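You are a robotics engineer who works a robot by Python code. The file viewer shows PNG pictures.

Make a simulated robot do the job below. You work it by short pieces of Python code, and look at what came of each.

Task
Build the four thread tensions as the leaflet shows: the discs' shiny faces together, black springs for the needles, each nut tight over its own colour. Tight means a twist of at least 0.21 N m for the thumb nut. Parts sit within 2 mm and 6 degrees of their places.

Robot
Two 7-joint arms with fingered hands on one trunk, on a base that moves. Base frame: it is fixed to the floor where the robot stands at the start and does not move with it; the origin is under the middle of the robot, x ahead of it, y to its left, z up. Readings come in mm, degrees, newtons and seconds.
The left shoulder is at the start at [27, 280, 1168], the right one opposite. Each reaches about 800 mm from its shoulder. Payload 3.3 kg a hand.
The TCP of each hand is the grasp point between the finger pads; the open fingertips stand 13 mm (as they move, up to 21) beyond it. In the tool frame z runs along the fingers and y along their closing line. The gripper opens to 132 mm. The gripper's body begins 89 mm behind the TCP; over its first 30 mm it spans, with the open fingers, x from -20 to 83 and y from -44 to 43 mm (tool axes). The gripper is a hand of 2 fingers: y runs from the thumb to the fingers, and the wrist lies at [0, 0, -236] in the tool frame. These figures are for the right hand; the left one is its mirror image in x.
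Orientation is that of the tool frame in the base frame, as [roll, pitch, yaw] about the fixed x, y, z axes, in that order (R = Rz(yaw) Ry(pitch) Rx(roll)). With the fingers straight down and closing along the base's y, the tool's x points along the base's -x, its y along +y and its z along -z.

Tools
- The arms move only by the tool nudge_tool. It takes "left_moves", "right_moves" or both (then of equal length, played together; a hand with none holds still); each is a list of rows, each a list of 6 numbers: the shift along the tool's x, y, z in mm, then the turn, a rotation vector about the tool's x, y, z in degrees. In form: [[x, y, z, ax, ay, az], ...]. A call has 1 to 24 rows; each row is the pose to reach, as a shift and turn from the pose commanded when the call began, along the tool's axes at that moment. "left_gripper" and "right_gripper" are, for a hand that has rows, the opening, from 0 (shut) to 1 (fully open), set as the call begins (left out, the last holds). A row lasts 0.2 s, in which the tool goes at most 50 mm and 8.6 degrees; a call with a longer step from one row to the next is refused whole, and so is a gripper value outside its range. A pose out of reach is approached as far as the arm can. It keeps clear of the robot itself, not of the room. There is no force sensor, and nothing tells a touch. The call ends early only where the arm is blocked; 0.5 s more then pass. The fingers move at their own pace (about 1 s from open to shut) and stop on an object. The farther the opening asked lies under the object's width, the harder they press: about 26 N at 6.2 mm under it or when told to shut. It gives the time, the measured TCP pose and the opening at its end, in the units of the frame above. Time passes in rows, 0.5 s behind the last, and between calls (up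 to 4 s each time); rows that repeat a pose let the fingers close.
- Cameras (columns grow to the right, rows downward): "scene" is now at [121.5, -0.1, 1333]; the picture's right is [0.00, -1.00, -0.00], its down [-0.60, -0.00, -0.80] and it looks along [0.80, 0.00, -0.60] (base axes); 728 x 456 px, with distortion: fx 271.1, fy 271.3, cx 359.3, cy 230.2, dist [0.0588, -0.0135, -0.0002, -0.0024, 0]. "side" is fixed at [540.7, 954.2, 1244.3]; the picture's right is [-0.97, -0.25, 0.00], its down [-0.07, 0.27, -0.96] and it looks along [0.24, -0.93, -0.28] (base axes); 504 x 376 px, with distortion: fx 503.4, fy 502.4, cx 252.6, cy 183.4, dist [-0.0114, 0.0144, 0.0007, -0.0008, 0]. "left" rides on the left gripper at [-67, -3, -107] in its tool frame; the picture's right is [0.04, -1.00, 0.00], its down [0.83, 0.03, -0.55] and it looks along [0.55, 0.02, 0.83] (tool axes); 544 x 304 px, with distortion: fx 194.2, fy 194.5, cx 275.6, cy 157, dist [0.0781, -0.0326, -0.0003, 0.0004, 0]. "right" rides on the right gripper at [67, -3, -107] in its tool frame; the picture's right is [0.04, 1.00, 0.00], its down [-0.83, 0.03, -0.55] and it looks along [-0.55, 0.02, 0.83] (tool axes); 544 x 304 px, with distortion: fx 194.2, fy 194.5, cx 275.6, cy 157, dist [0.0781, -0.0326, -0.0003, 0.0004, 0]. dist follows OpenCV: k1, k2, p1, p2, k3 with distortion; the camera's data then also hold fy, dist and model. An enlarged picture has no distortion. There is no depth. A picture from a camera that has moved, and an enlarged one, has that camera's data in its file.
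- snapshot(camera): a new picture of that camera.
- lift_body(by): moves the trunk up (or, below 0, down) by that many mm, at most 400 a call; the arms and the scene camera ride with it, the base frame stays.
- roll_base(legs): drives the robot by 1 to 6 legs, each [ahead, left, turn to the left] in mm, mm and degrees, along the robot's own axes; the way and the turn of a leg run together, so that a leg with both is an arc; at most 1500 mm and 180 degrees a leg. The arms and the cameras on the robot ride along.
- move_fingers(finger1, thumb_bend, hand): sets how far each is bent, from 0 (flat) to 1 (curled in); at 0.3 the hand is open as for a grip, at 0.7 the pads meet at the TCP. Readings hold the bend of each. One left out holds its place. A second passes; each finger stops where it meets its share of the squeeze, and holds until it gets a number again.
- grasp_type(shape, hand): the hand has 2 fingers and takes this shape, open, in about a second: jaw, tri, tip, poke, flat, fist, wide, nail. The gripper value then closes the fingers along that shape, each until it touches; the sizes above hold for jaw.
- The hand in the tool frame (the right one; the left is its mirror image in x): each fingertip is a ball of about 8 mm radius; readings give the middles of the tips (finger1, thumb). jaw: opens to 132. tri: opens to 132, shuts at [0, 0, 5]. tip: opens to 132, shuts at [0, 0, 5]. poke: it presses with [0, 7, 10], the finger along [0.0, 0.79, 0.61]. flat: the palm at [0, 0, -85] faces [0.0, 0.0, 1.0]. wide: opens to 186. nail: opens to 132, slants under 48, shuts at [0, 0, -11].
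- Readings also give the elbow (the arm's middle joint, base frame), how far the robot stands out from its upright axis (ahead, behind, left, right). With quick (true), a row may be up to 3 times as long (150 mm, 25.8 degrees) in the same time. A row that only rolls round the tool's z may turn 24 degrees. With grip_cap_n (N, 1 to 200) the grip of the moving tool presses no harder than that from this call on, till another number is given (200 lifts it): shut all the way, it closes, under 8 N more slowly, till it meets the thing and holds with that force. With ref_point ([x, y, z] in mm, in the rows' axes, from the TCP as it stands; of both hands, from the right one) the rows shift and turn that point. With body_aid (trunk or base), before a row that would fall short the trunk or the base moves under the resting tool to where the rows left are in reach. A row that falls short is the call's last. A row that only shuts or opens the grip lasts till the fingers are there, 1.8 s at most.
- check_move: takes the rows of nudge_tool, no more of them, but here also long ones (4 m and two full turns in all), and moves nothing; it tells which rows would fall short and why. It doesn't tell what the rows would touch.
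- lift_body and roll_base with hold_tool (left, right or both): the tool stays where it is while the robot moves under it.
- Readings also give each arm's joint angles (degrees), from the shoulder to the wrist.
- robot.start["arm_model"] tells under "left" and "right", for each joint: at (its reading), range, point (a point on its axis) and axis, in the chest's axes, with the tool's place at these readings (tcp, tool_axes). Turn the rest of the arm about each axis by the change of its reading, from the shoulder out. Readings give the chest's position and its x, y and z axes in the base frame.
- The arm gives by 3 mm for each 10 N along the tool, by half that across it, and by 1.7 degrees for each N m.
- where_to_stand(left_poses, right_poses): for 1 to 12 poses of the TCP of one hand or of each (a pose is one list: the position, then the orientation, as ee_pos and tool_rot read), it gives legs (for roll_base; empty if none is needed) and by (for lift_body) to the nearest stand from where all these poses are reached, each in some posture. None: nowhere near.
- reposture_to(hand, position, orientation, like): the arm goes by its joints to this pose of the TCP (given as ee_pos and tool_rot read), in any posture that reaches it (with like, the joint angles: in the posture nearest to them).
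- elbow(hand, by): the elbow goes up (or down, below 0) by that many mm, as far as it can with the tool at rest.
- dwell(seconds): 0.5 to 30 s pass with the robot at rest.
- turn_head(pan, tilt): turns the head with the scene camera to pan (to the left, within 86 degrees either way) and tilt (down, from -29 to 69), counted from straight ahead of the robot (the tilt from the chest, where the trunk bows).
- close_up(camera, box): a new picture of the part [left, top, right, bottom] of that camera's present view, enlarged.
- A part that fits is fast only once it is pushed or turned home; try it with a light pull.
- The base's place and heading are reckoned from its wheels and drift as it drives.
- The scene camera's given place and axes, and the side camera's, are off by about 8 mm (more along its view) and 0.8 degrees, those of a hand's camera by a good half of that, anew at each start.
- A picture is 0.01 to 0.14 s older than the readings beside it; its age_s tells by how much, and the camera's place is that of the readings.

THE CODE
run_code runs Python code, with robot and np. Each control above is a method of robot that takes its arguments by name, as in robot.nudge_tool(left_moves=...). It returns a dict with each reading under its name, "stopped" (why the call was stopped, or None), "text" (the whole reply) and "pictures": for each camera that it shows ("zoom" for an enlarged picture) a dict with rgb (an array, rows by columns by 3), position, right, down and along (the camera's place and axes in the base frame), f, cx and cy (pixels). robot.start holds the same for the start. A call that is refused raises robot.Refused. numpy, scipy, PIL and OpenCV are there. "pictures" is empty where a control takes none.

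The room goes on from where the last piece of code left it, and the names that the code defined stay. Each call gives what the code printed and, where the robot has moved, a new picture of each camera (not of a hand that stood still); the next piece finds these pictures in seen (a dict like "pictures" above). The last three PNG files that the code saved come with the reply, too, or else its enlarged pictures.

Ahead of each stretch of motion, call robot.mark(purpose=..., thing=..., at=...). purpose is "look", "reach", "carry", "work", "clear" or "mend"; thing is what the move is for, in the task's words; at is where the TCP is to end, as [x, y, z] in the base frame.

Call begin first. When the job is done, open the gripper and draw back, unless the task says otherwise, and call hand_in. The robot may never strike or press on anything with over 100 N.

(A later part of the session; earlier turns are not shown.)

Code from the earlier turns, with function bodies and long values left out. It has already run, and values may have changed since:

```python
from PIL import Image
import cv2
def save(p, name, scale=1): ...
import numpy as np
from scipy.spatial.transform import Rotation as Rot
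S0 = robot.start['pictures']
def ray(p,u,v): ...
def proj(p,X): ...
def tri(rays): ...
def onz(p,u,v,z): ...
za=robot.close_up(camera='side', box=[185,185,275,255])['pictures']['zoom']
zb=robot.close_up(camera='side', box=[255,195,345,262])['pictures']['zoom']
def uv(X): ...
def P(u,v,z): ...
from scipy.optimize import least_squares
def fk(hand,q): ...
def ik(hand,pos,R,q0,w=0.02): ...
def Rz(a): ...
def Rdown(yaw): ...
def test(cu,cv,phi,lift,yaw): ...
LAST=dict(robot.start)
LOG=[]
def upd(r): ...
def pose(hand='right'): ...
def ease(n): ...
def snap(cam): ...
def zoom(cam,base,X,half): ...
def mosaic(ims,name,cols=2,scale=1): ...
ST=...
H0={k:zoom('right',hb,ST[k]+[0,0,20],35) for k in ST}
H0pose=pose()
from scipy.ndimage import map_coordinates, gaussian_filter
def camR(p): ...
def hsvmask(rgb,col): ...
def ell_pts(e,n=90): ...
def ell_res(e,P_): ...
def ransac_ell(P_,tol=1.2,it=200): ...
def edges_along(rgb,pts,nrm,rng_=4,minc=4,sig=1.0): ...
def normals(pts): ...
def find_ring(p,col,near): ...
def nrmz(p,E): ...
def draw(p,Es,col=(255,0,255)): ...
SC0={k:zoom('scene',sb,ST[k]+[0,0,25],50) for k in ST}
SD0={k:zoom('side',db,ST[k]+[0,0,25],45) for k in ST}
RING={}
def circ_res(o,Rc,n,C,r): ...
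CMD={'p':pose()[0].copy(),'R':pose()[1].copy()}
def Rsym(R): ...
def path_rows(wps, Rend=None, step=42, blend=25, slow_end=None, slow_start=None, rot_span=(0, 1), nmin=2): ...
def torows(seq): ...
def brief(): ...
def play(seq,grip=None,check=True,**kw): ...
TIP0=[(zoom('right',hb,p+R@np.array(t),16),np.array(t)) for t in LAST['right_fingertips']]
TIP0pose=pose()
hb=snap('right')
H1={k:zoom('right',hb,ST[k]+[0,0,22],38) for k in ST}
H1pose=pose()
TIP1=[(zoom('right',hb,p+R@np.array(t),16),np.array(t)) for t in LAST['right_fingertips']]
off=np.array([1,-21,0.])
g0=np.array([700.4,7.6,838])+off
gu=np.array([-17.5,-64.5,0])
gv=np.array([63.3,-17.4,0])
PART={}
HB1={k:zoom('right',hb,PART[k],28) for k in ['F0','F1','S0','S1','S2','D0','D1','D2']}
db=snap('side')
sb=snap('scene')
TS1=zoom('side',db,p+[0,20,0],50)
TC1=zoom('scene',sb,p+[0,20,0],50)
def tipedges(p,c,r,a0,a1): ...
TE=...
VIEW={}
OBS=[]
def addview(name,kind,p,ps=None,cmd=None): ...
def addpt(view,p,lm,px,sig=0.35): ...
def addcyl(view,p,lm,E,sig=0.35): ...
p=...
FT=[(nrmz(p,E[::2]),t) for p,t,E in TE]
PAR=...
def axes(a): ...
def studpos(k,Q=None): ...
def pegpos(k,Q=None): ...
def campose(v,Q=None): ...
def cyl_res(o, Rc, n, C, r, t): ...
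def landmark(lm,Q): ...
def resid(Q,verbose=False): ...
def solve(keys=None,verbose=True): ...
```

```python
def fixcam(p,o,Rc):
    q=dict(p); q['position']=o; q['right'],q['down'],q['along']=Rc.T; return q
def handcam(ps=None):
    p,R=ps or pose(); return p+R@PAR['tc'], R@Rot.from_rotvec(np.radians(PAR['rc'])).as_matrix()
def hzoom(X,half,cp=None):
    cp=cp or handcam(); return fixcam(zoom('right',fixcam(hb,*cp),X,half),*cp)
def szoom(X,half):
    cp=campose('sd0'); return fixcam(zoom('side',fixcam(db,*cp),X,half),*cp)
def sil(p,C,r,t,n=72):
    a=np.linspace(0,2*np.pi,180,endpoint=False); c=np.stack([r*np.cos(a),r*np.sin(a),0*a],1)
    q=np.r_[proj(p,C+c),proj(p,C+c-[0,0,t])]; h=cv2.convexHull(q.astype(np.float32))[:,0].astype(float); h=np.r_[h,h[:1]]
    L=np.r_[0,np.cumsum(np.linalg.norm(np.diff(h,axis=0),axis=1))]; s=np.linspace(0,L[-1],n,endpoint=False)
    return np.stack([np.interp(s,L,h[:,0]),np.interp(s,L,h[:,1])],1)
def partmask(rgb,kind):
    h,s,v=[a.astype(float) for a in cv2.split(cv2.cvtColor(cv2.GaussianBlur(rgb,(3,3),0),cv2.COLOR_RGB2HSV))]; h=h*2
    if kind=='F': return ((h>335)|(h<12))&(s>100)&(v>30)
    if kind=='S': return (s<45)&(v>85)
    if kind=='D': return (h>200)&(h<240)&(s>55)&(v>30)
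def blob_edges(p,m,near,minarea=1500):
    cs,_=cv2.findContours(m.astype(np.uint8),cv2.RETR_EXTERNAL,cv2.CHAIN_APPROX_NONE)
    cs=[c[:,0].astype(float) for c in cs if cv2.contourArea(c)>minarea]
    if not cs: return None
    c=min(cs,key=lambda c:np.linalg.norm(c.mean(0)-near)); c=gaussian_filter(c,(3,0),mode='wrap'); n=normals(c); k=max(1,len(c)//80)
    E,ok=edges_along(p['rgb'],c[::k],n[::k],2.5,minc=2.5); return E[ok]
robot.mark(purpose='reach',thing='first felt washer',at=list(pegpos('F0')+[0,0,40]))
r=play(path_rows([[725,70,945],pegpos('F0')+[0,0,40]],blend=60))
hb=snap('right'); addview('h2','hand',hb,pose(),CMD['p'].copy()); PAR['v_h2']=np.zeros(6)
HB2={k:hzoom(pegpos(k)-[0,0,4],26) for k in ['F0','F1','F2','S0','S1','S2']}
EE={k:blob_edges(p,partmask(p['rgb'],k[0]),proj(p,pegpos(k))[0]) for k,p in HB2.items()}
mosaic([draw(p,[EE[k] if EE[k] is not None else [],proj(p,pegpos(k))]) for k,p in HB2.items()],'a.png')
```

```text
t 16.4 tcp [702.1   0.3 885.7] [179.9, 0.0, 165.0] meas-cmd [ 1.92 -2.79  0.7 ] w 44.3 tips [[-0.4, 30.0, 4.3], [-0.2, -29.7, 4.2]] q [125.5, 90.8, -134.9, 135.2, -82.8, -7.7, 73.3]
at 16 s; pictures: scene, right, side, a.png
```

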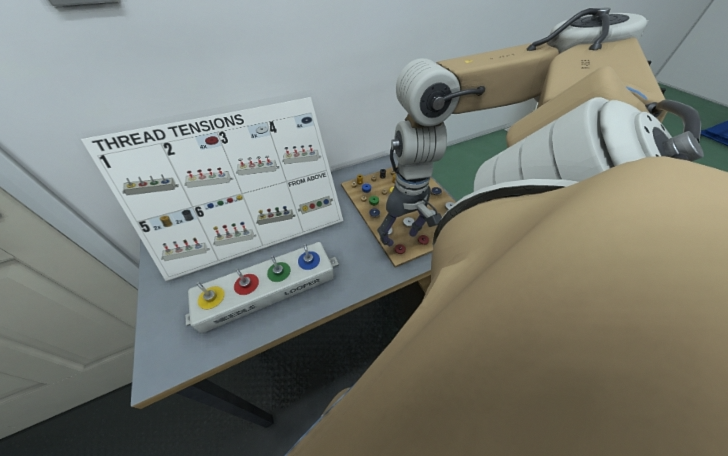

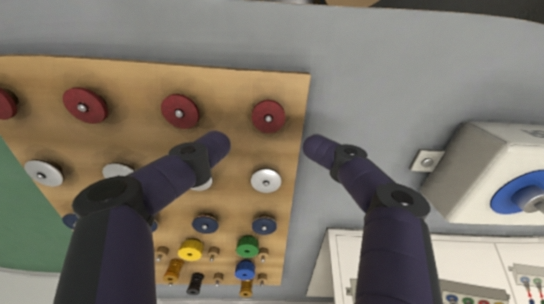

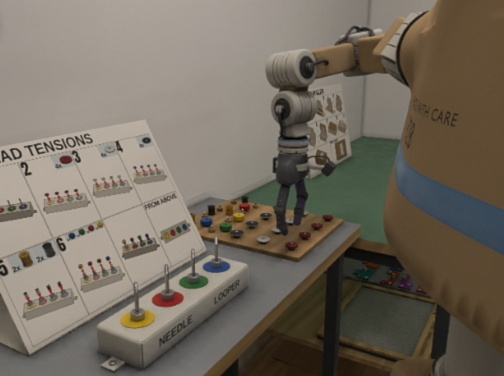

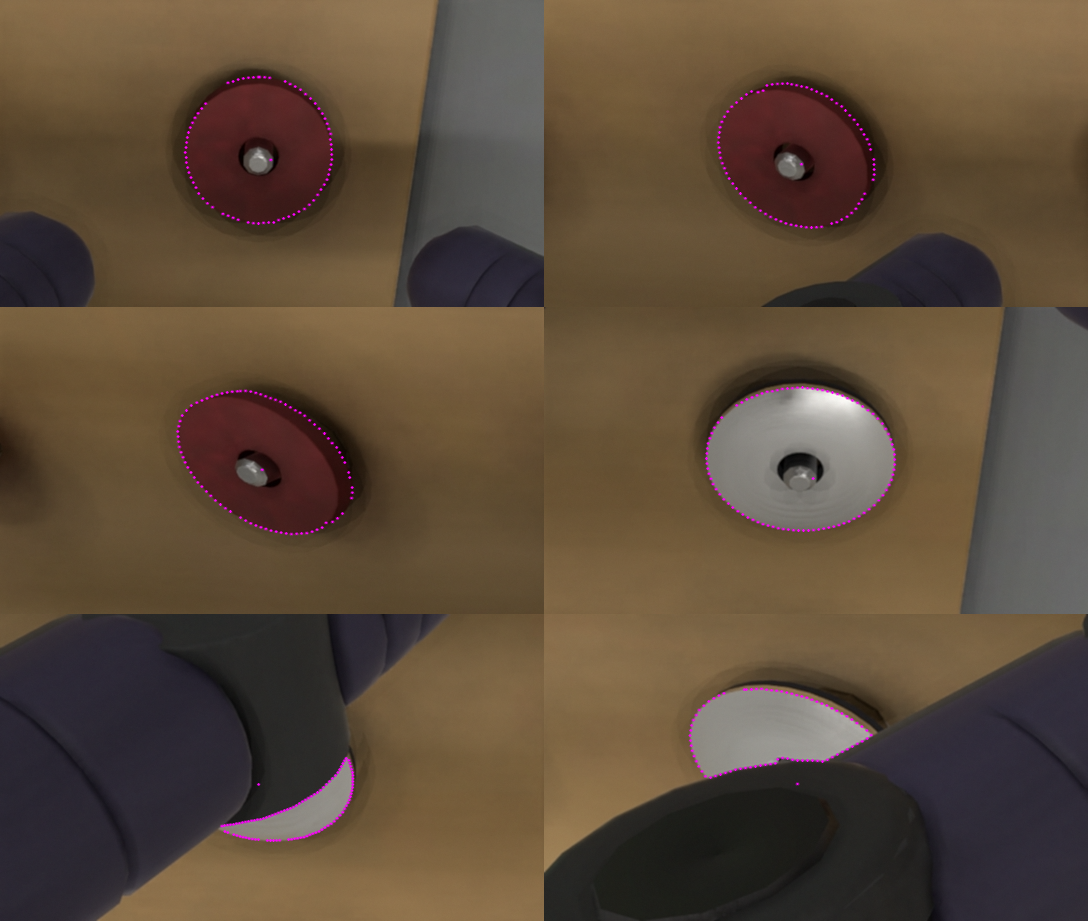

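```python
for k in ['F0','F1','F2','S0']: addcyl('h2',HB2[k],'part'+k,EE[k])
for k,px in {'F0':(258,161),'F1':(244,167),'F2':(248,166),'S0':(256,173)}.items(): addpt('h2',HB2[k],'peg'+k,px,0.35)
for k in ['F0','F1','S0','S1','S2']:
    p=HB1[k]; addcyl('h1',p,'part'+k,blob_edges(p,partmask(p['rgb'],k[0]),np.array([230,130])))
for k in ['D1','D2']:
    p=HB1[k]; addcyl('h1',p,'part'+k,blob_edges(p,partmask(p['rgb'],k[0]),np.array([230,150])))
db=snap('side'); cp=campose('sd0'); zbf=fixcam(zb,*cp); zaf=fixcam(za,*cp); Es=[]
for k in ['F0','F1','F2','F3']:
    E=blob_edges(zb,partmask(zb['rgb'],'F'),proj(zbf,pegpos(k))[0],500); Es.append(E); addcyl('sd0',zb,'part'+k,E,0.6)
for k in ['F0','F1','F2','F3','S0','S1','S2','D1','D2']: PAR['d_'+k]=np.zeros(2)
solve(); 
im=zb['rgb'].copy(); zbf=fixcam(zb,*campose('sd0'))
big=dict(zbf); big['rgb']=cv2.resize(zb['rgb'],None,fx=3,fy=3,interpolation=cv2.INTER_CUBIC); big['f']*=3; big['cx']=big['cx']*3+1; big['cy']=big['cy']*3+1
Image.fromarray(draw(big,[sil(big,*landmark('part'+k,PAR),40) for k in ['F0','F1','S0','S1','S2','D2','D3']])).save('a.png')
```

```text
tc [ 60.61   2.81 -97.21] +- [0.44 0.29 0.7 ]
rc [-27.07 -25.79  85.16] +- [0.11 0.14 0.15]
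rtip [8.13] +- [0.23]
blk [800.26 188.51 866.78 -15.93  65.78] +- [0.76 0.59 1.22 0.16 0.23]
ring [23.86  0.97] +- [0.09 0.15]
hst [55.96] +- [0.3]
brd [700.18   2.45 844.84 -16.1   65.67  65.74] +- [0.73 1.09 1.25 0.18 0.3  0.29]
felt [12.85 -5.8   3.76] +- [0.07 0.24 0.12]
disc [14.44 -3.93  0.03] +- [0.09 0.27 0.2 ]
ddisc [14.33 -2.06 -0.  ] +- [0.76 1.29 1.75]
v_h0 [ 0.09 -0.04  0.16  0.04 -0.03 -0.01] +- [0.57 0.57 0.61 0.07 0.08 0.06]
v_h1 [-0.03 -0.4  -0.03  0.    0.04 -0.01] +- [0.45 0.55 0.44 0.07 0.07 0.06]
v_sc0 [ 1.67 -7.02 -8.77 -0.04 -0.21 -0.7 ] +- [2.64 2.9  2.23 0.21 0.29 0.22]
v_sd0 [ 7.27 -5.87 -1.89 -0.24  0.17 -0.33] +- [2.77 2.66 1.95 0.08 0.13 0.17]
v_h2 [0.02 1.56 0.22 0.01 0.01 0.02] +- [0.59 1.   0.58 0.07 0.07 0.07]
d_F0 [-0.03  0.08] +- [0.18 0.18]
d_F1 [ 0.02 -0.03] +- [0.15 0.17]
d_F2 [ 0.06 -0.02] +- [0.18 0.25]
d_F3 [-0.03  0.23] +- [0.27 0.37]
d_S0 [0.02 0.08] +- [0.18 0.21]
d_S1 [ 0.04 -0.13] +- [0.16 0.21]
d_S2 [ 0.04 -0.16] +- [0.19 0.29]
d_D1 [0.03 0.07] +- [0.36 0.31]
d_D2 [ 0.07 -0.04] +- [0.35 0.33]
at 16 s; pictures: a.png
```

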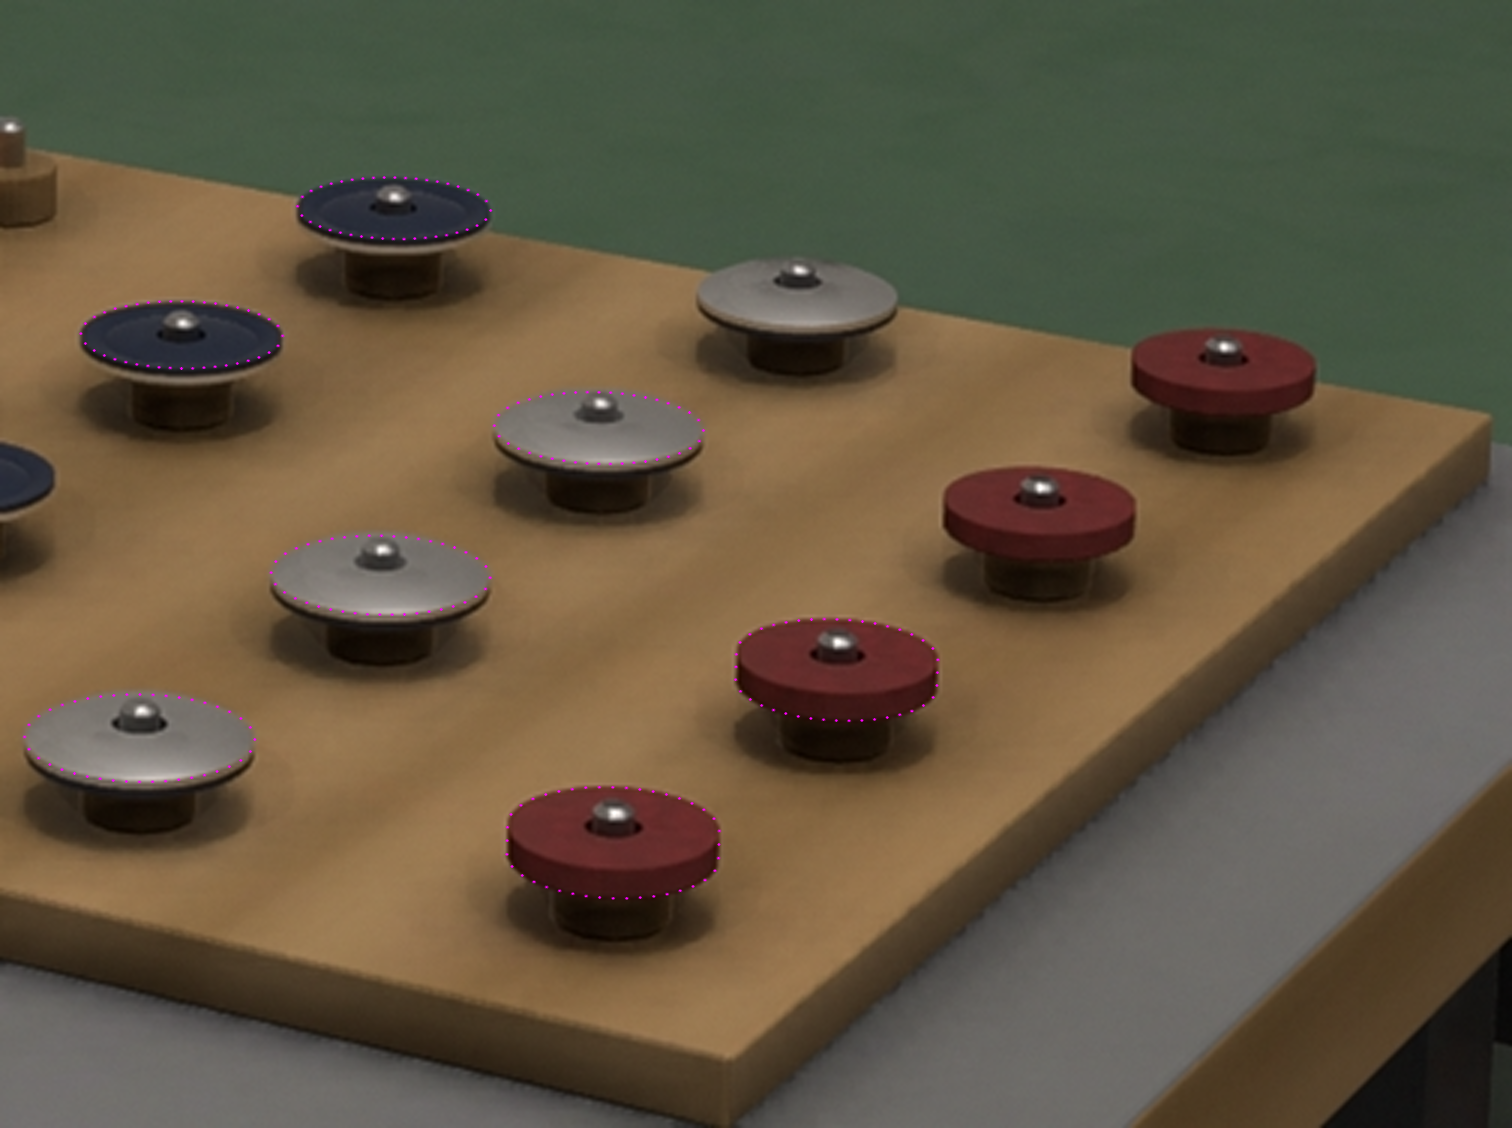

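```python
print('board corner',tri([ray(fixcam(zb,*campose('sd0')),243,352),ray(fixcam(hb,*campose('h2')),310,73)]))
def toolpose(v):
    p,R=VIEW[v]['ps']; d=PAR['v_'+v]; return p+d[:3], Rot.from_rotvec(np.radians(d[3:])).as_matrix()@R
tp,tR=toolpose('h2'); goal=pegpos('F0')+[0,0,-3.9+4.5]; d=goal-tp; print('true tcp',tp,'goal',goal,'delta',d)
VN=[3]
def localize(lms,keep=True,show=None,guess=None,ims=None):
    # tool pose from the hand camera against the mapped rings and parts
    global hb
    hb=snap('right'); ps=pose(); name='h%d'%VN[0]; VN[0]+=1
    addview(name,'hand',hb,ps,CMD['p'].copy()); PAR['v_'+name]=np.zeros(6)
    if guess is not None: PAR['v_'+name][:3]=guess
    data=[]
    for lm in lms:
        C,r_,t=landmark(lm,PAR); cp=campose(name); c=proj(fixcam(hb,*cp),C)[0]
        if not(5<c[0]<539 and 5<c[1]<299): continue
        p=hzoom(C,r_*1.55+3,cp); m=hsvmask(p['rgb'],lm[4]) if lm[:4]=='ring' else partmask(p['rgb'],lm[4])
        E=blob_edges(p,m,proj(p,C)[0],600)
        if E is None or len(E)<10: continue
        data.append([lm,p,E,nrmz(p,E)])
    def f(x,sel=None):
        Q=dict(PAR); Q['v_'+name]=x; o,Rc=campose(name,Q)
        rs=[cyl_res(o,Rc,n,*landmark(lm,Q)) for lm,p,E,n in data]
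        if sel=='all': return rs
        if sel is not None: rs=[a[m] for a,m in zip(rs,sel)]
        return np.r_[np.concatenate(rs)/0.3,x/np.r_[[2.]*3,[0.1]*3]]
    x=PAR['v_'+name]
    for fs in (3,1,0.4): x=least_squares(f,x,loss='cauchy',f_scale=fs).x
    sel=[np.abs(a)<0.35 for a in f(x,'all')]; x=least_squares(lambda x:f(x,sel),x).x; PAR['v_'+name]=x
    rs=f(x,'all'); print(name,'corr',x,' '.join('%s:%d/%d %.2f'%(dd[0],m.sum(),len(m),a[m].std() if m.any() else -1) for dd,m,a in zip(data,sel,rs)))
    for dd,m in zip(data,sel):
        if keep and m.sum()>25: addcyl(name,dd[1],dd[0],dd[2][m])
    if show: mosaic([draw(dd[1],[dd[2][m]]) for dd,m in zip(data,sel)],show,cols=3,scale=0.6)
    return name
def tipmid(v):
    tp,tR=toolpose(v); return tp+tR@np.mean(LAST['right_fingertips'],0)
r=play(path_rows([CMD['p']+d],slow_end=(7,0)),grip=38/132)
v=localize(['partF0','partF1','partF2','partS0','partD0'],guess=PAR['v_h2'][:3])
print('tip middle - felt centre',tipmid(v)-(pegpos('F0')-[0,0,3.9]))
mosaic([hzoom(pegpos('F0'),24,campose(v)),szoom(pegpos('F0'),35)],'a.png')
```

```text
board corner (array([679.17,  38.73, 830.46]), [0.538336169426028, 0.5383361694259909])
true tcp [702.12   1.86 885.92] goal [700.18   2.45 845.44] delta [ -1.94   0.59 -40.48]
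t 18.1 tcp [699.2   4.3 844.6] [179.9, 0.0, 165.0] meas-cmd [0.97 0.62 0.08] w 37.7 tips [[0.1, 26.7, 5.2], [-0.1, -27.0, 5.3]] q [116.8, 87.1, -140.4, 131.0, -69.9, -14.9, 69.9]
h3 corr [ 0.65  0.06  0.72 -0.07  0.03 -0.04] partF0:41/78 0.20 partF1:73/82 0.06 partF2:73/73 0.07 partS0:91/91 0.05 partD0:50/50 0.05
tip middle - felt centre [-0.37  1.77 -0.87]
at 18 s; pictures: scene, right, side, a.png
```

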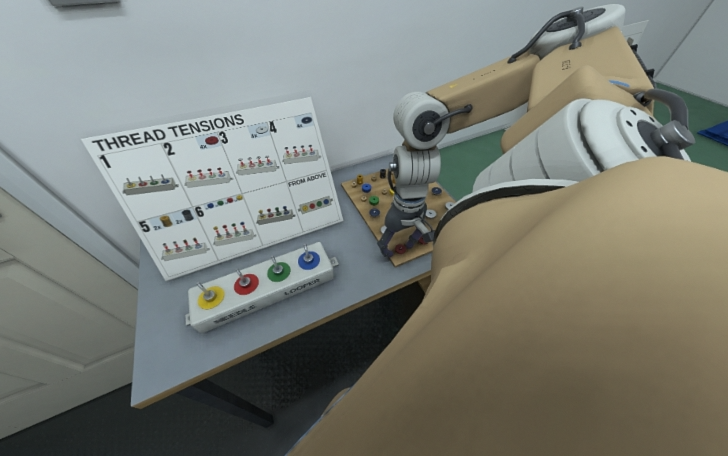

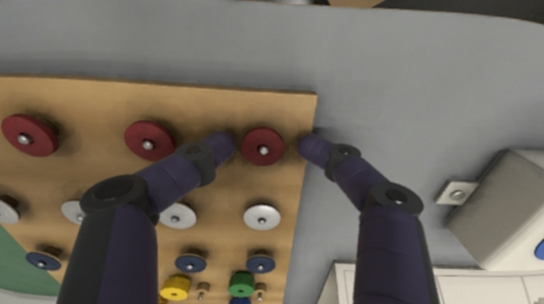

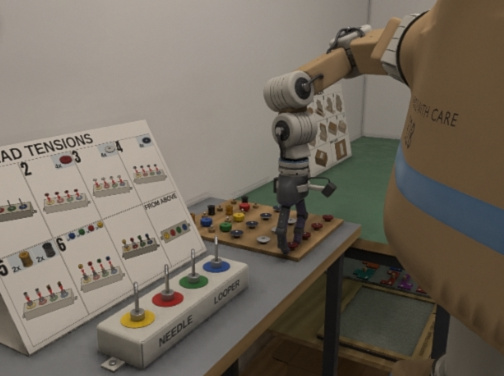

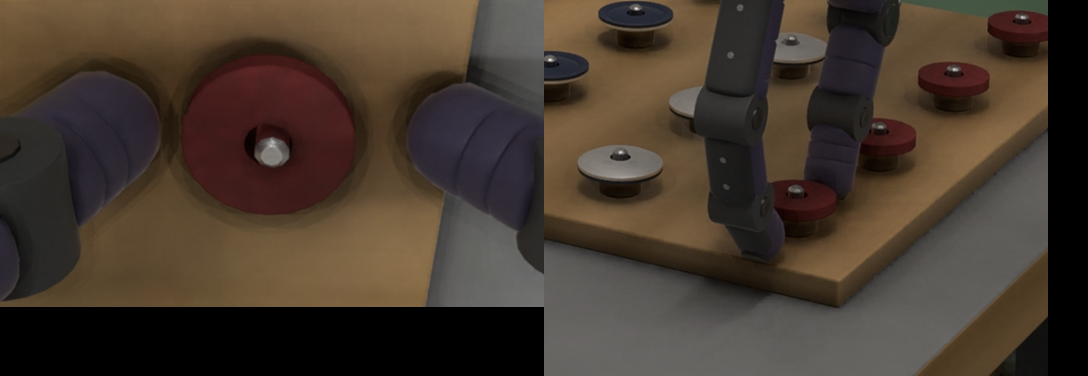

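```python
OBS[:]=[o for o in OBS if not(o['v']=='h3' and o['lm']=='partF0')]
def fitpart(p,kind,C0,r_,t,fixz=False,mask=None,tilt=False):
    m=partmask(p['rgb'],kind) if mask is None else mask
    E=blob_edges(p,m,proj(p,C0)[0],600); n=nrmz(p,E); o,Rc=p['position'],camR(p)
    def f(x):
        C=np.r_[x[:2],C0[2] if fixz else x[2]]
        if tilt:
            Rt=Rot.from_rotvec(np.radians([x[3],x[4],0])).as_matrix(); return cyl_res(C+Rt.T@(o-C),Rt.T@Rc,n,C,r_,t)
        return cyl_res(o,Rc,n,C,r_,t)
    x=np.r_[C0,0,0]
    for fs in (2,0.5,0.15): x=least_squares(f,x,loss='cauchy',f_scale=fs).x
    a=f(x); ok=np.abs(a)<0.3
    return x,E[ok],ok.mean(),a[ok].std()
C,r_,t=landmark('partF0',PAR); p=hzoom(C,22,campose('h3'))
x,E,fr,sd_=fitpart(p,'F',C,r_,t); print(x[:3]-C,fr,sd_)
x,E,fr,sd_=fitpart(p,'F',C,r_,t,fixz=True); print(x[:3]-C,fr,sd_)
print(LOG[-1]['r']['text'])
for L in LOG: print(L['cmd'],np.array(L['r']['right_ee_pos'])-L['cmd'],L['cam'][0]-L['cmd'],L['r']['chest position'],L['r']['right_elbow'])
```

```text
[-0.15 -0.61  0.02] 0.9625 0.06476727860477909
[-0.14 -0.62  0.  ] 0.9625 0.06475974566553526
time_s: 18.1
left_ee_pos: [450.0, 776.8, 622.4]
left_tool_rot: [179.9, 0.0, -165.7]
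left_width: 39.1
left_shape: jaw
left_bend: [0.58, 0.58]
left_fingertips: [[0.4, 28.5, 4.7], [-0.8, -29.4, 5.1]]
left_joint angles: [38.4, 57.8, -109.5, 100.7, -25.1, -34.9, -154.0]
left_elbow: [391.4, 910.1, 1081.4]
right_ee_pos: [699.2, 4.3, 844.6]
right_tool_rot: [179.9, 0.0, 165.0]
right_width: 37.7
right_shape: jaw
right_bend: [0.59, 0.58]
right_fingertips: [[0.1, 26.7, 5.2], [-0.1, -27.0, 5.3]]
right_joint angles: [116.8, 87.1, -140.4, 131.0, -69.9, -14.9, 69.9]
right_elbow: [598.5, -156.1, 1222.0]
right joints allow a turn about the tool's z of: [100.0, -240.0]
trunk travel left (down, up): [-510.0, 251.0]
robot x, y, heading: [395.5, 381.8, 14.4]
stands out: [280.0, 299.0, 583.0, 636.0]
chest position: [402.1, 384.7, 1227.6]
chest axes: [[0.9691, 0.2459, -0.0195], [-0.246, 0.9693, 0.0004], [0.0189, 0.0044, 0.9998]]
head pan, tilt: [-55.0, 50.1]
Traceback (most recent call last):
  File "code20", line 19, in <module>
    for L in LOG: print(L['cmd'],np.array(L['r']['right_ee_pos'])-L['cmd'],L['cam'][0]-L['cmd'],L['r']['chest position'],L['r']['right_elbow'])
                                                                           ~~~~~~~~^^^
TypeError: 'NoneType' object is not subscriptable
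at 18 s; pictures: 096_zoom.png
```

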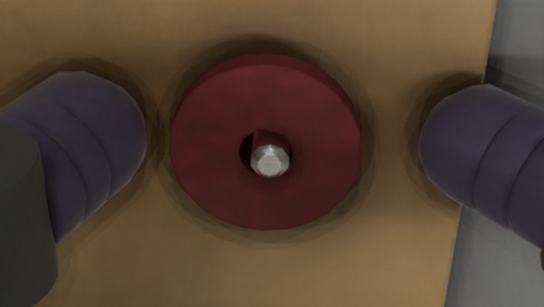

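```python
d=(pegpos('F0')-[0,0,3.9])-tipmid('h3')
play([(CMD['p']+d,CMD['R'])])
r=play([(CMD['p'],CMD['R'])],grip=0,grip_cap_n=12)
v=localize(['partF1','partF2','partS0','partD0'],guess=PAR['v_h3'][:3])
print('tip middle - felt centre',tipmid(v)-(pegpos('F0')-[0,0,3.9]))
mosaic([hzoom(pegpos('F0'),24,campose(v)),szoom(pegpos('F0'),30)],'a.png')
```

```text
t 18.6 tcp [699.6   2.2 845. ] [179.8, 0.0, 165.0] meas-cmd [ 1.    0.29 -0.39] w 37.7 tips [[0.1, 26.7, 5.2], [-0.1, -27.0, 5.3]] q [117.1, 87.9, -140.1, 130.8, -70.5, -14.7, 69.2]
t 20.1 tcp [699.8   2.2 845. ] [179.8, 0.0, 165.0] meas-cmd [ 1.2   0.29 -0.39] w 19.9 tips [[0.2, 18.0, 5.3], [-0.1, -17.2, 3.8]] q [117.1, 87.8, -140.1, 130.8, -70.5, -14.7, 69.2]
h4 corr [ 0.21  0.38  1.01 -0.1   0.04  0.02] partF1:80/81 0.05 partF2:75/75 0.08 partS0:91/91 0.03 partD0:47/47 0.05
tip middle - felt centre [-0.11  0.54  0.52]
at 20 s; pictures: scene, right, side, a.png
```

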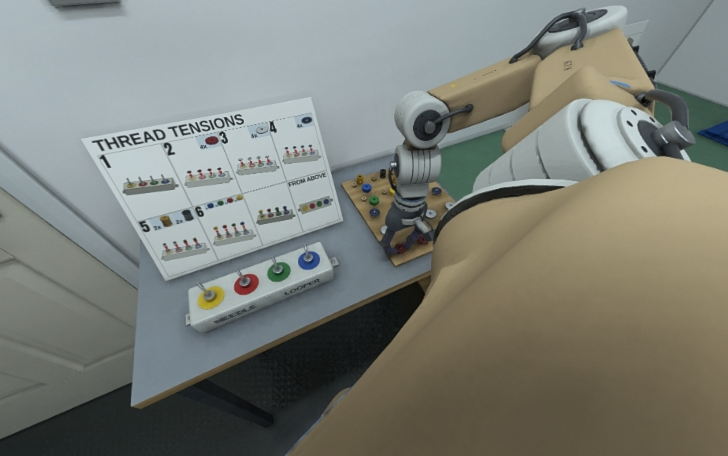

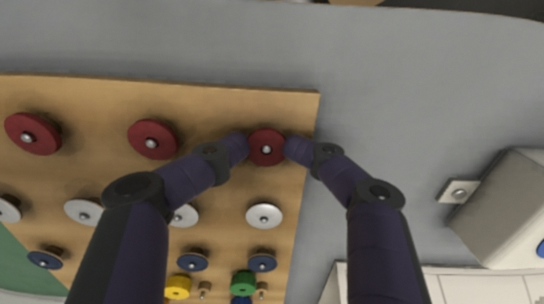

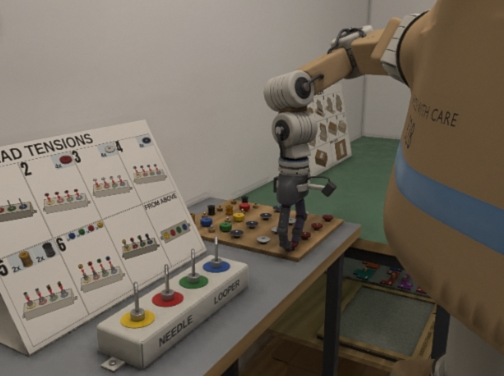

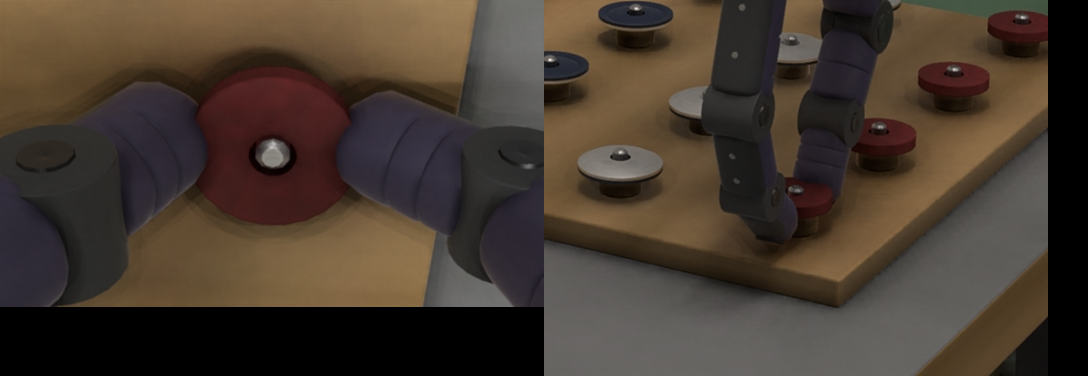

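```python
def held(kind,v,C0=None,show=None):
    g=PAR[{'F':'felt','S':'disc','D':'ddisc'}[kind]]; r_,t=g[0],max(g[2],0.01)
    tp,tR=toolpose(v); C0=tipmid(v)+[0,0,t/2] if C0 is None else C0
    p=hzoom(C0,20,campose(v)); m=partmask(p['rgb'],kind)
    E=blob_edges(p,m,proj(p,C0)[0],600); n=nrmz(p,E); o,Rc=p['position'],camR(p)
    # leave out the outline next to the fingers
    d=n@Rc.T; X=o+d*((C0[2]-t/2-o[2])/d[:,2])[:,None]; a=(X-C0)@tR; keep=np.abs(a[:,0])>0.52*r_; E=E[keep]; n=n[keep]
    def f(x,pr=1):
        Rt=Rot.from_rotvec(tR@np.radians([x[3],x[4],0])).as_matrix(); C=x[:3]
        return np.r_[cyl_res(C+Rt.T@(o-C),Rt.T@Rc,n,C,r_,t)/0.1,x[3]/3,x[4]/10]
    x=np.r_[C0,0,0]
    for fs in (10,3,1): s=least_squares(f,x,loss='cauchy',f_scale=fs); x=s.x
    sd=np.sqrt(np.diag(np.linalg.pinv(s.jac.T@s.jac))); res=f(x)[:-2]*0.1; ok=np.abs(res)<0.25
    print('held top centre in tool',tR.T@(x[:3]-tp),'tilt',x[3:],'+-',sd,'n',ok.sum(),len(ok),'rms %.2f'%res[ok].std())
    return x[:3],x[3:],draw(p,[E[ok],proj(p,x[:3])])
C,tl,im=held('F','h4'); print(C-landmark('partF0',PAR)[0]); mosaic([im],'a.png',cols=1,scale=2)
```

```text
held top centre in tool [-1.07 -0.13  2.16] tilt [-0.21  0.01] +- [0.18 0.08 0.37 0.53 0.65] n 51 52 rms 0.04
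[ 0.86 -0.35  1.04]
at 20 s; pictures: a.png
```

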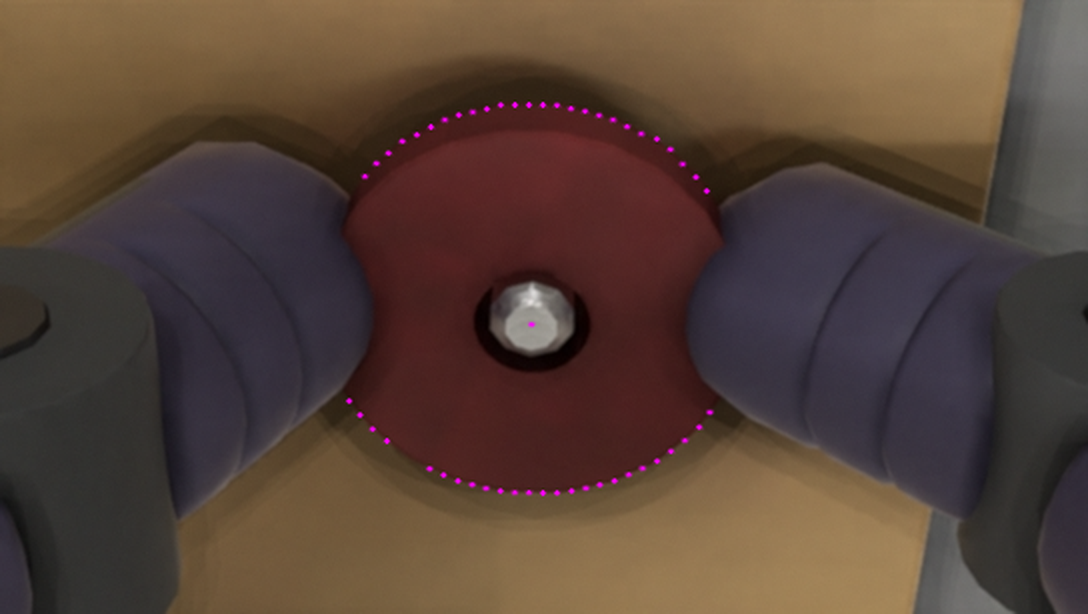

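```python
def tip(k): return studpos(k)+[0,0,PAR['hst'][0]]
def carry(k,inhand,bottom,gap=5,lift=20,ztravel=952,corr=np.zeros(3),Rend=None,via=None):
    # inhand: part's axis in the tool frame (x,y); bottom: its underside's z in the tool frame
    R=CMD['R'] if Rend is None else Rend
    end=tip(k)+[0,0,gap]-R@np.array([inhand[0],inhand[1],bottom])+corr
    a=CMD['p']+[0,0,lift]; B=tip('B'); top=np.r_[end[:2],max(ztravel,end[2]+12)]
    u,v=axes(PAR['blk'][3])
    if via is None:
        gate=np.r_[(B-u*85)[:2],top[2]-6]; gate=gate+v*((a-gate)@v)*85/max(85,(B-a)@u)
    else: gate=via
    robot.mark(purpose='carry',thing=THING[0],at=[float(x) for x in end])
    return play(path_rows([a,gate,top,end],Rend,blend=[10,45,14],slow_start=(6,8),slow_end=(8,0),rot_span=(0.1,0.85)))
THING=['felt washer']
r=carry('B',(-1.07,-0.13),5.9)
v=localize(['ringB','ringG','ringR','ringY'],show='b.png')
C,tl,im=held('F',v); print('part - stud tip',C-tip('B'))
mosaic([im,szoom(tip('B'),30)],'a.png')
```

```text
t 23.3 tcp [800.6 189.3 936.7] [179.9, 0.0, 165.0] meas-cmd [1.34 0.39 3.06] w 19.9 tips [[0.2, 18.0, 5.3], [-0.1, -17.2, 3.8]] q [114.5, 41.4, -120.4, 119.2, -68.9, 8.2, 103.9]
h5 corr [-1.15  0.65 -0.28 -0.08 -0.01 -0.01] ringB:47/76 0.04 ringG:49/75 0.03 ringR:57/82 0.04 ringY:62/80 0.08
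held top centre in tool [-1.26 -0.06  2.39] tilt [ 0.21 -0.53] +- [0.18 0.07 0.36 0.49 0.65] n 53 55 rms 0.03
part - stud tip [ 0.4   1.06 11.3 ]
at 23 s; pictures: scene, right, side, b.png, a.png
```

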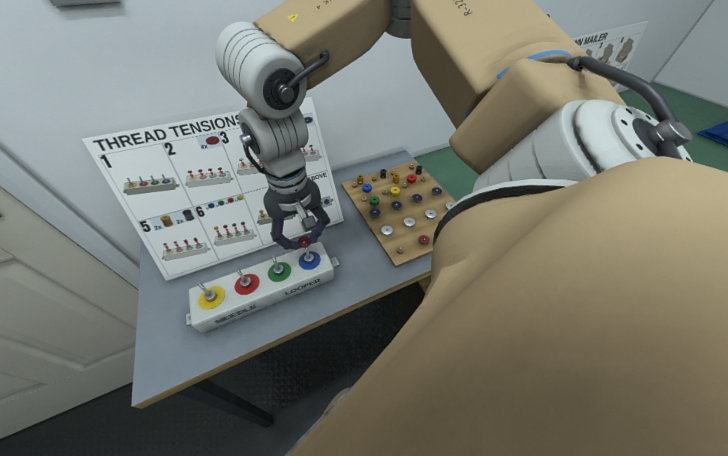

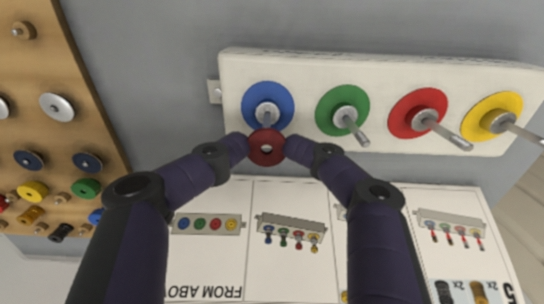

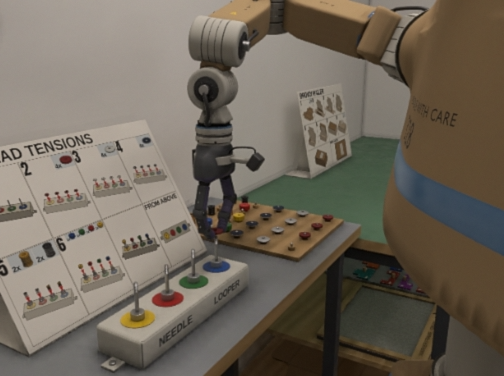

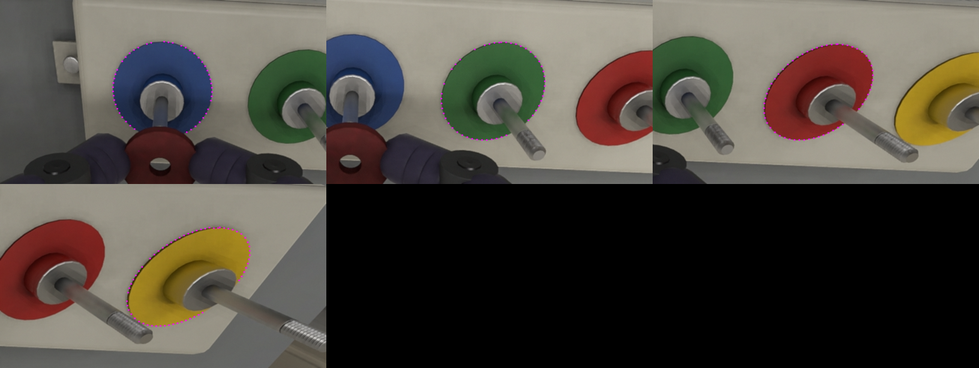

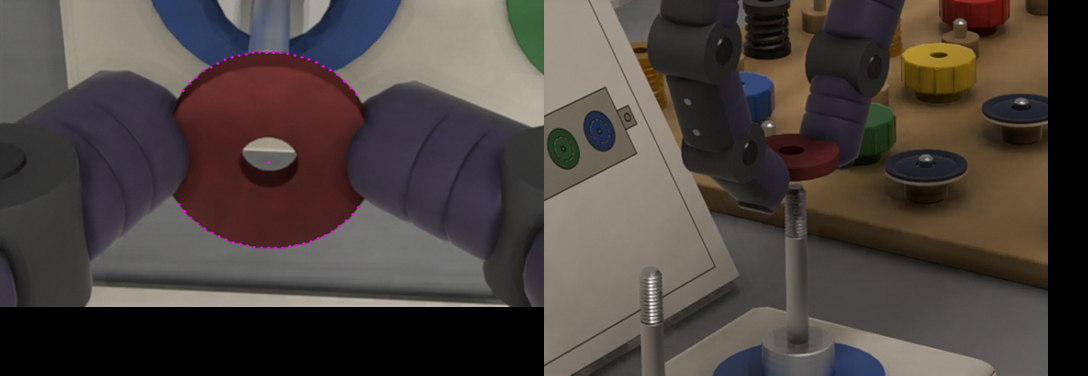

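```python
e=C-tip('B'); a=CMD['p']-[e[0],e[1],0]
r=play([(a-[0,0,z],CMD['R']) for z in (2,5,9,13,17)])
v=localize(['ringB','ringG','ringR','ringY'])
C,tl,im=held('F',v); print('part - stud tip',C-tip('B'))
mosaic([im,szoom(tip('B'),30)],'a.png')
```

```text
t 24.6 tcp [799.8 188.4 917.7] [179.9, 0.0, 165.0] meas-cmd [0.94 0.55 1.06] w 19.9 tips [[0.2, 18.0, 5.3], [-0.1, -17.2, 3.8]] q [111.8, 41.4, -121.2, 118.4, -67.6, 5.5, 103.2]
h6 corr [-0.55 -0.29  1.79 -0.08 -0.03 -0.04] ringB:46/72 0.05 ringG:51/78 0.08 ringR:57/82 0.04 ringY:60/74 0.05
held top centre in tool [-1.17 -0.    2.29] tilt [ 0.26 -0.38] +- [0.16 0.07 0.33 0.49 0.6 ] n 55 57 rms 0.03
part - stud tip [ 0.11 -0.7  -5.55]
at 25 s; pictures: scene, right, side, a.png
```

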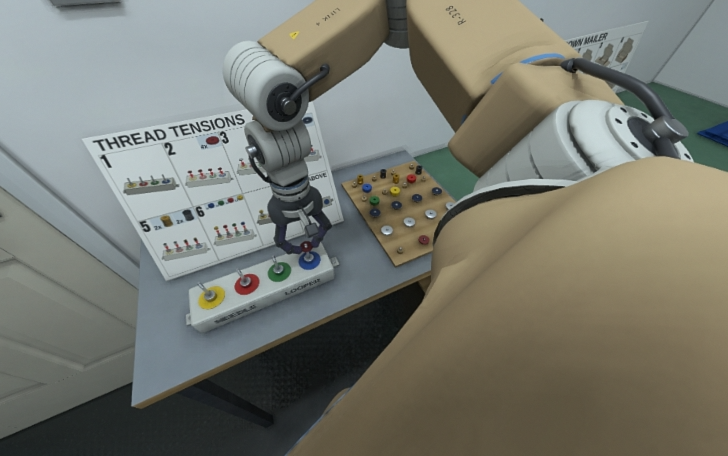

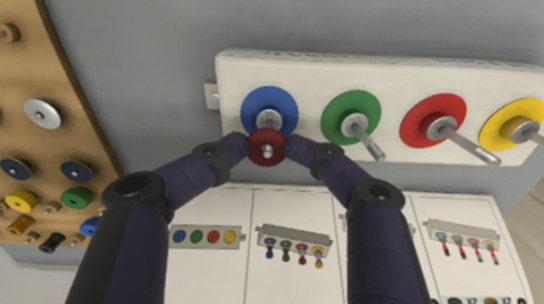

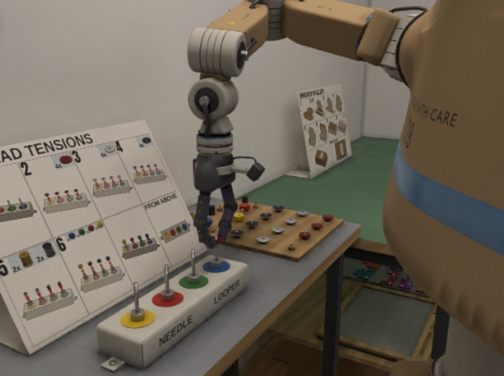

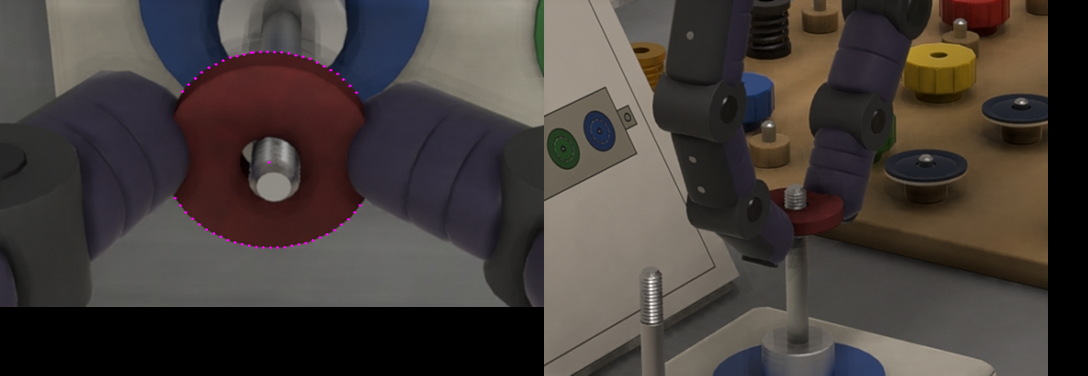

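```python
pc=fixcam(TC1,*campose('sc0')); tp,tR=toolpose('h1')
def onplane_x(p,px,x):
    o,d=ray(p,*px); o=tR.T@(o-tp); d=tR.T@d; return o+d*(x-o[0])/d[0]
for n,px in {'f distal':(236,245),'f mid':(178,180),'t distal':(517,135),'t mid':(569,46)}.items(): print(n,onplane_x(pc,px,10))
for n,px in {'f distal outer':(204,252),'f mid outer':(128,150)}.items(): print(n,onplane_x(pc,px,0))
def zon(p,px,X):
    o,d=ray(p,*px); t=((X-o)[:2]@d[:2])/(d[:2]@d[:2]); return (o+d*t)[2]
p=szoom(studpos('G')+[0,0,28],36); mosaic([p],'a.png',cols=1,scale=2)
print(proj(p,[tip('G'),tip('G')-[0,0,45],tip('G')-[0,0,15],studpos('G')])*2)
```

```text
f distal [ 10.    45.48 -15.01]
f mid [ 10.    53.76 -46.46]
t distal [ 10.   -36.09 -18.3 ]
t mid [ 10.   -53.69 -45.73]
f distal outer [ 0.   53.65 -5.05]
f mid outer [  0.    62.44 -52.14]
[[499.54 177.58]
 [509.5  500.73]
 [502.89 286.39]
 [511.88 577.96]]
at 25 s; pictures: a.png
```

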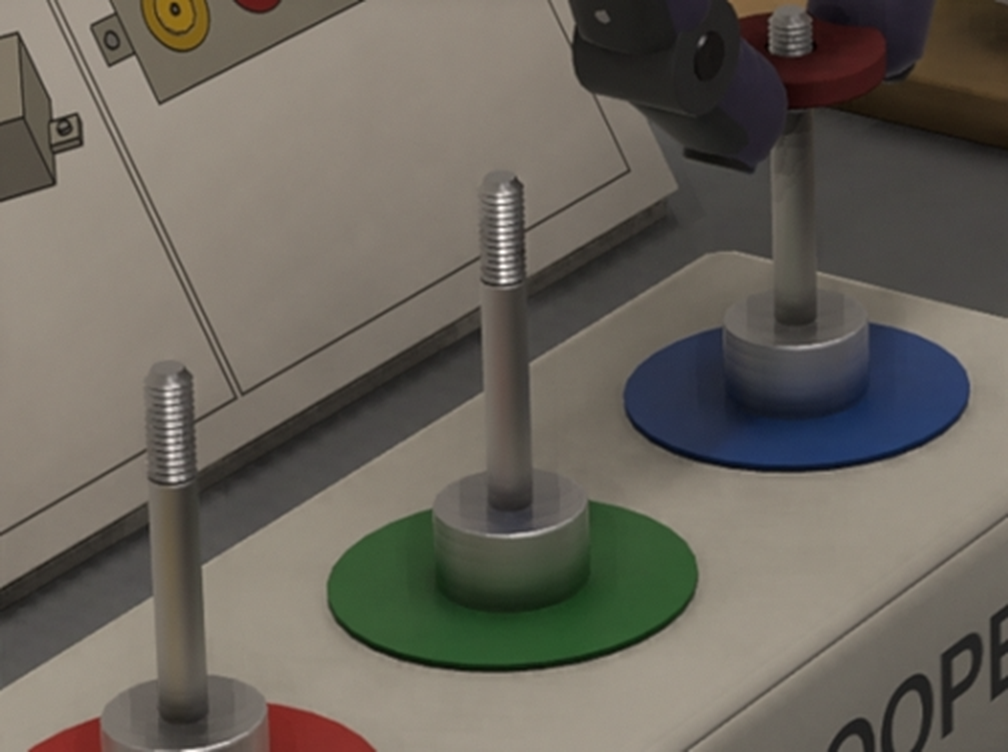

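```python
YAW=-41
e=C-tip('B'); ih=np.array([-1.17,0,0])
end=CMD['p']+[-e[0]*.7,-e[1]*.7,-40.5-e[2]]+CMD['R']@ih-Rdown(YAW)@ih
robot.mark(purpose='carry',thing='felt washer',at=[float(x) for x in end])
r=play(path_rows([end],Rdown(YAW),slow_start=(5,0),slow_end=(4,2),rot_span=(0,0.85),step=9))
v=localize(['ringB','ringG','ringR','ringY'],guess=PAR['v_h6'][:3])
C,tl,im=held('F',v); print('part - stud tip',C-tip('B'))
mosaic([im,szoom(tip('B')-[0,0,35],30)],'a.png')
```

```text
t 25.9 tcp [799.4 188.7 882.6] [179.6, -0.1, 138.8] meas-cmd [ 0.37 -0.11  0.91] w 19.9 tips [[0.2, 18.0, 5.3], [-0.1, -17.2, 3.8]] q [104.5, 41.5, -120.0, 115.9, -66.3, -0.1, 127.0]
h7 corr [ 0.36  0.12  1.62 -0.08  0.01  0.1 ] ringB:41/72 0.04 ringG:50/75 0.04 ringR:48/73 0.04
held top centre in tool [-0.84  0.06  1.84] tilt [0.11 0.38] +- [0.15 0.15 0.39 0.52 0.77] n 40 52 rms 0.03
part - stud tip [  0.18  -0.19 -40.36]
at 26 s; pictures: scene, right, side, a.png
```

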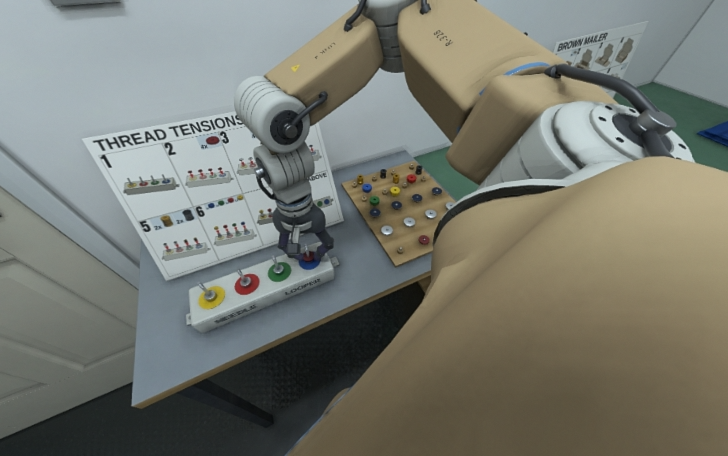

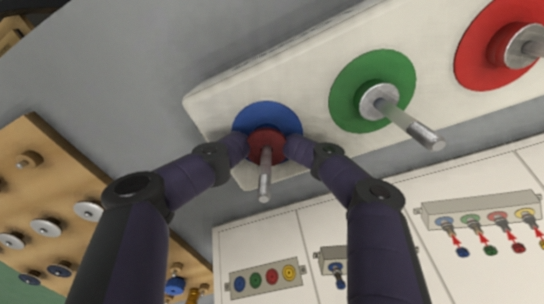

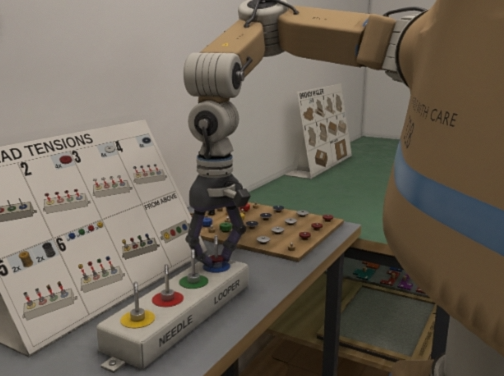

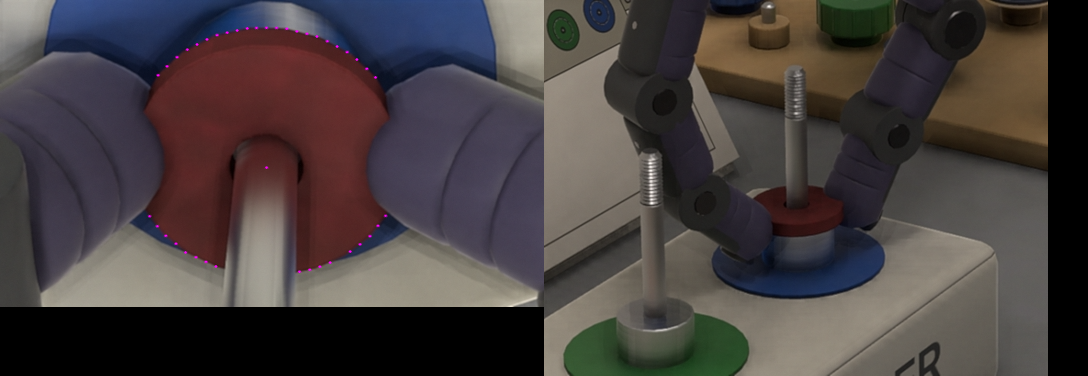

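```python
OFF={'board':np.array([1.4,0.6,0.6]),'stud':np.array([0.5,0.3,2.7])}
GZ={'F':-3.9,'S':-4.3,'D':-3.6}   # fingertip height against the peg's tip
def leave_to(end,opening,Rend=None,ztravel=952,thing='',via=None,hold=2):
    B=tip('B'); u,v=axes(PAR['blk'][3]); a=np.r_[CMD['p'][:2],ztravel]
    gate=np.r_[(B-u*85)[:2],ztravel-6]; gate=gate+v*((end-gate)@v)*85/max(85,(B-end)@u)
    if via is not None: gate=via
    seq=[(CMD['p'].copy(),CMD['R'])]*hold+path_rows([a,gate,end+[0,0,18],end],Rend,blend=[14,45,14],slow_start=(8,4),slow_end=(8,0),rot_span=(0.2,0.85))
    robot.mark(purpose='reach',thing=thing,at=[float(x) for x in end])
    return play(seq,grip=opening/132)
def nearparts(k,taken):
    c=[n for n in [a+str(i) for a in 'FSD' for i in range(4)] if n not in taken and np.linalg.norm(pegpos(n)-pegpos(k))<150]
    return ['part'+n for n in c]
TAKEN=['F0']
def hoverpos(k,h=22): return pegpos(k)+[0,0,GZ[k[0]]+5.0+h]-OFF['board']
r=leave_to(hoverpos('F1'),42,thing='second felt washer')
v=localize(nearparts('F1',TAKEN),show='b.png')
print('tip middle - goal',tipmid(v)-(pegpos('F1')+[0,0,GZ['F']]))
mosaic([szoom(tip('B')-[0,0,35],30)],'a.png',cols=1)
```

```text
Traceback (most recent call last):
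  File "code27", line 16, in <module>
    r=leave_to(hoverpos('F1'),42,thing='second felt washer')
  File "code27", line 10, in leave_to
    return play(seq,grip=opening/132)
  File "code13", line 41, in play
    if 'every row is in reach' not in t: raise RuntimeError(t)
                                         ^^^^^^^^^^^^^^^^^^^^^
RuntimeError: right hand would fall short: row 11, 12, 13, 14 (row 11: joint 3, 5 at its end (1 is at the shoulder); short by 29.0 mm and 0.0 degrees; another posture of the arm reaches the last pose; with body_aid the robot looks for a place from which the rows are in reach)
right fingertips at the last pose, as now bent (base frame): [[693.0, -49.0, 862.0], [670.0, -75.0, 863.0]]
at 26 s; pictures: scene, side
```

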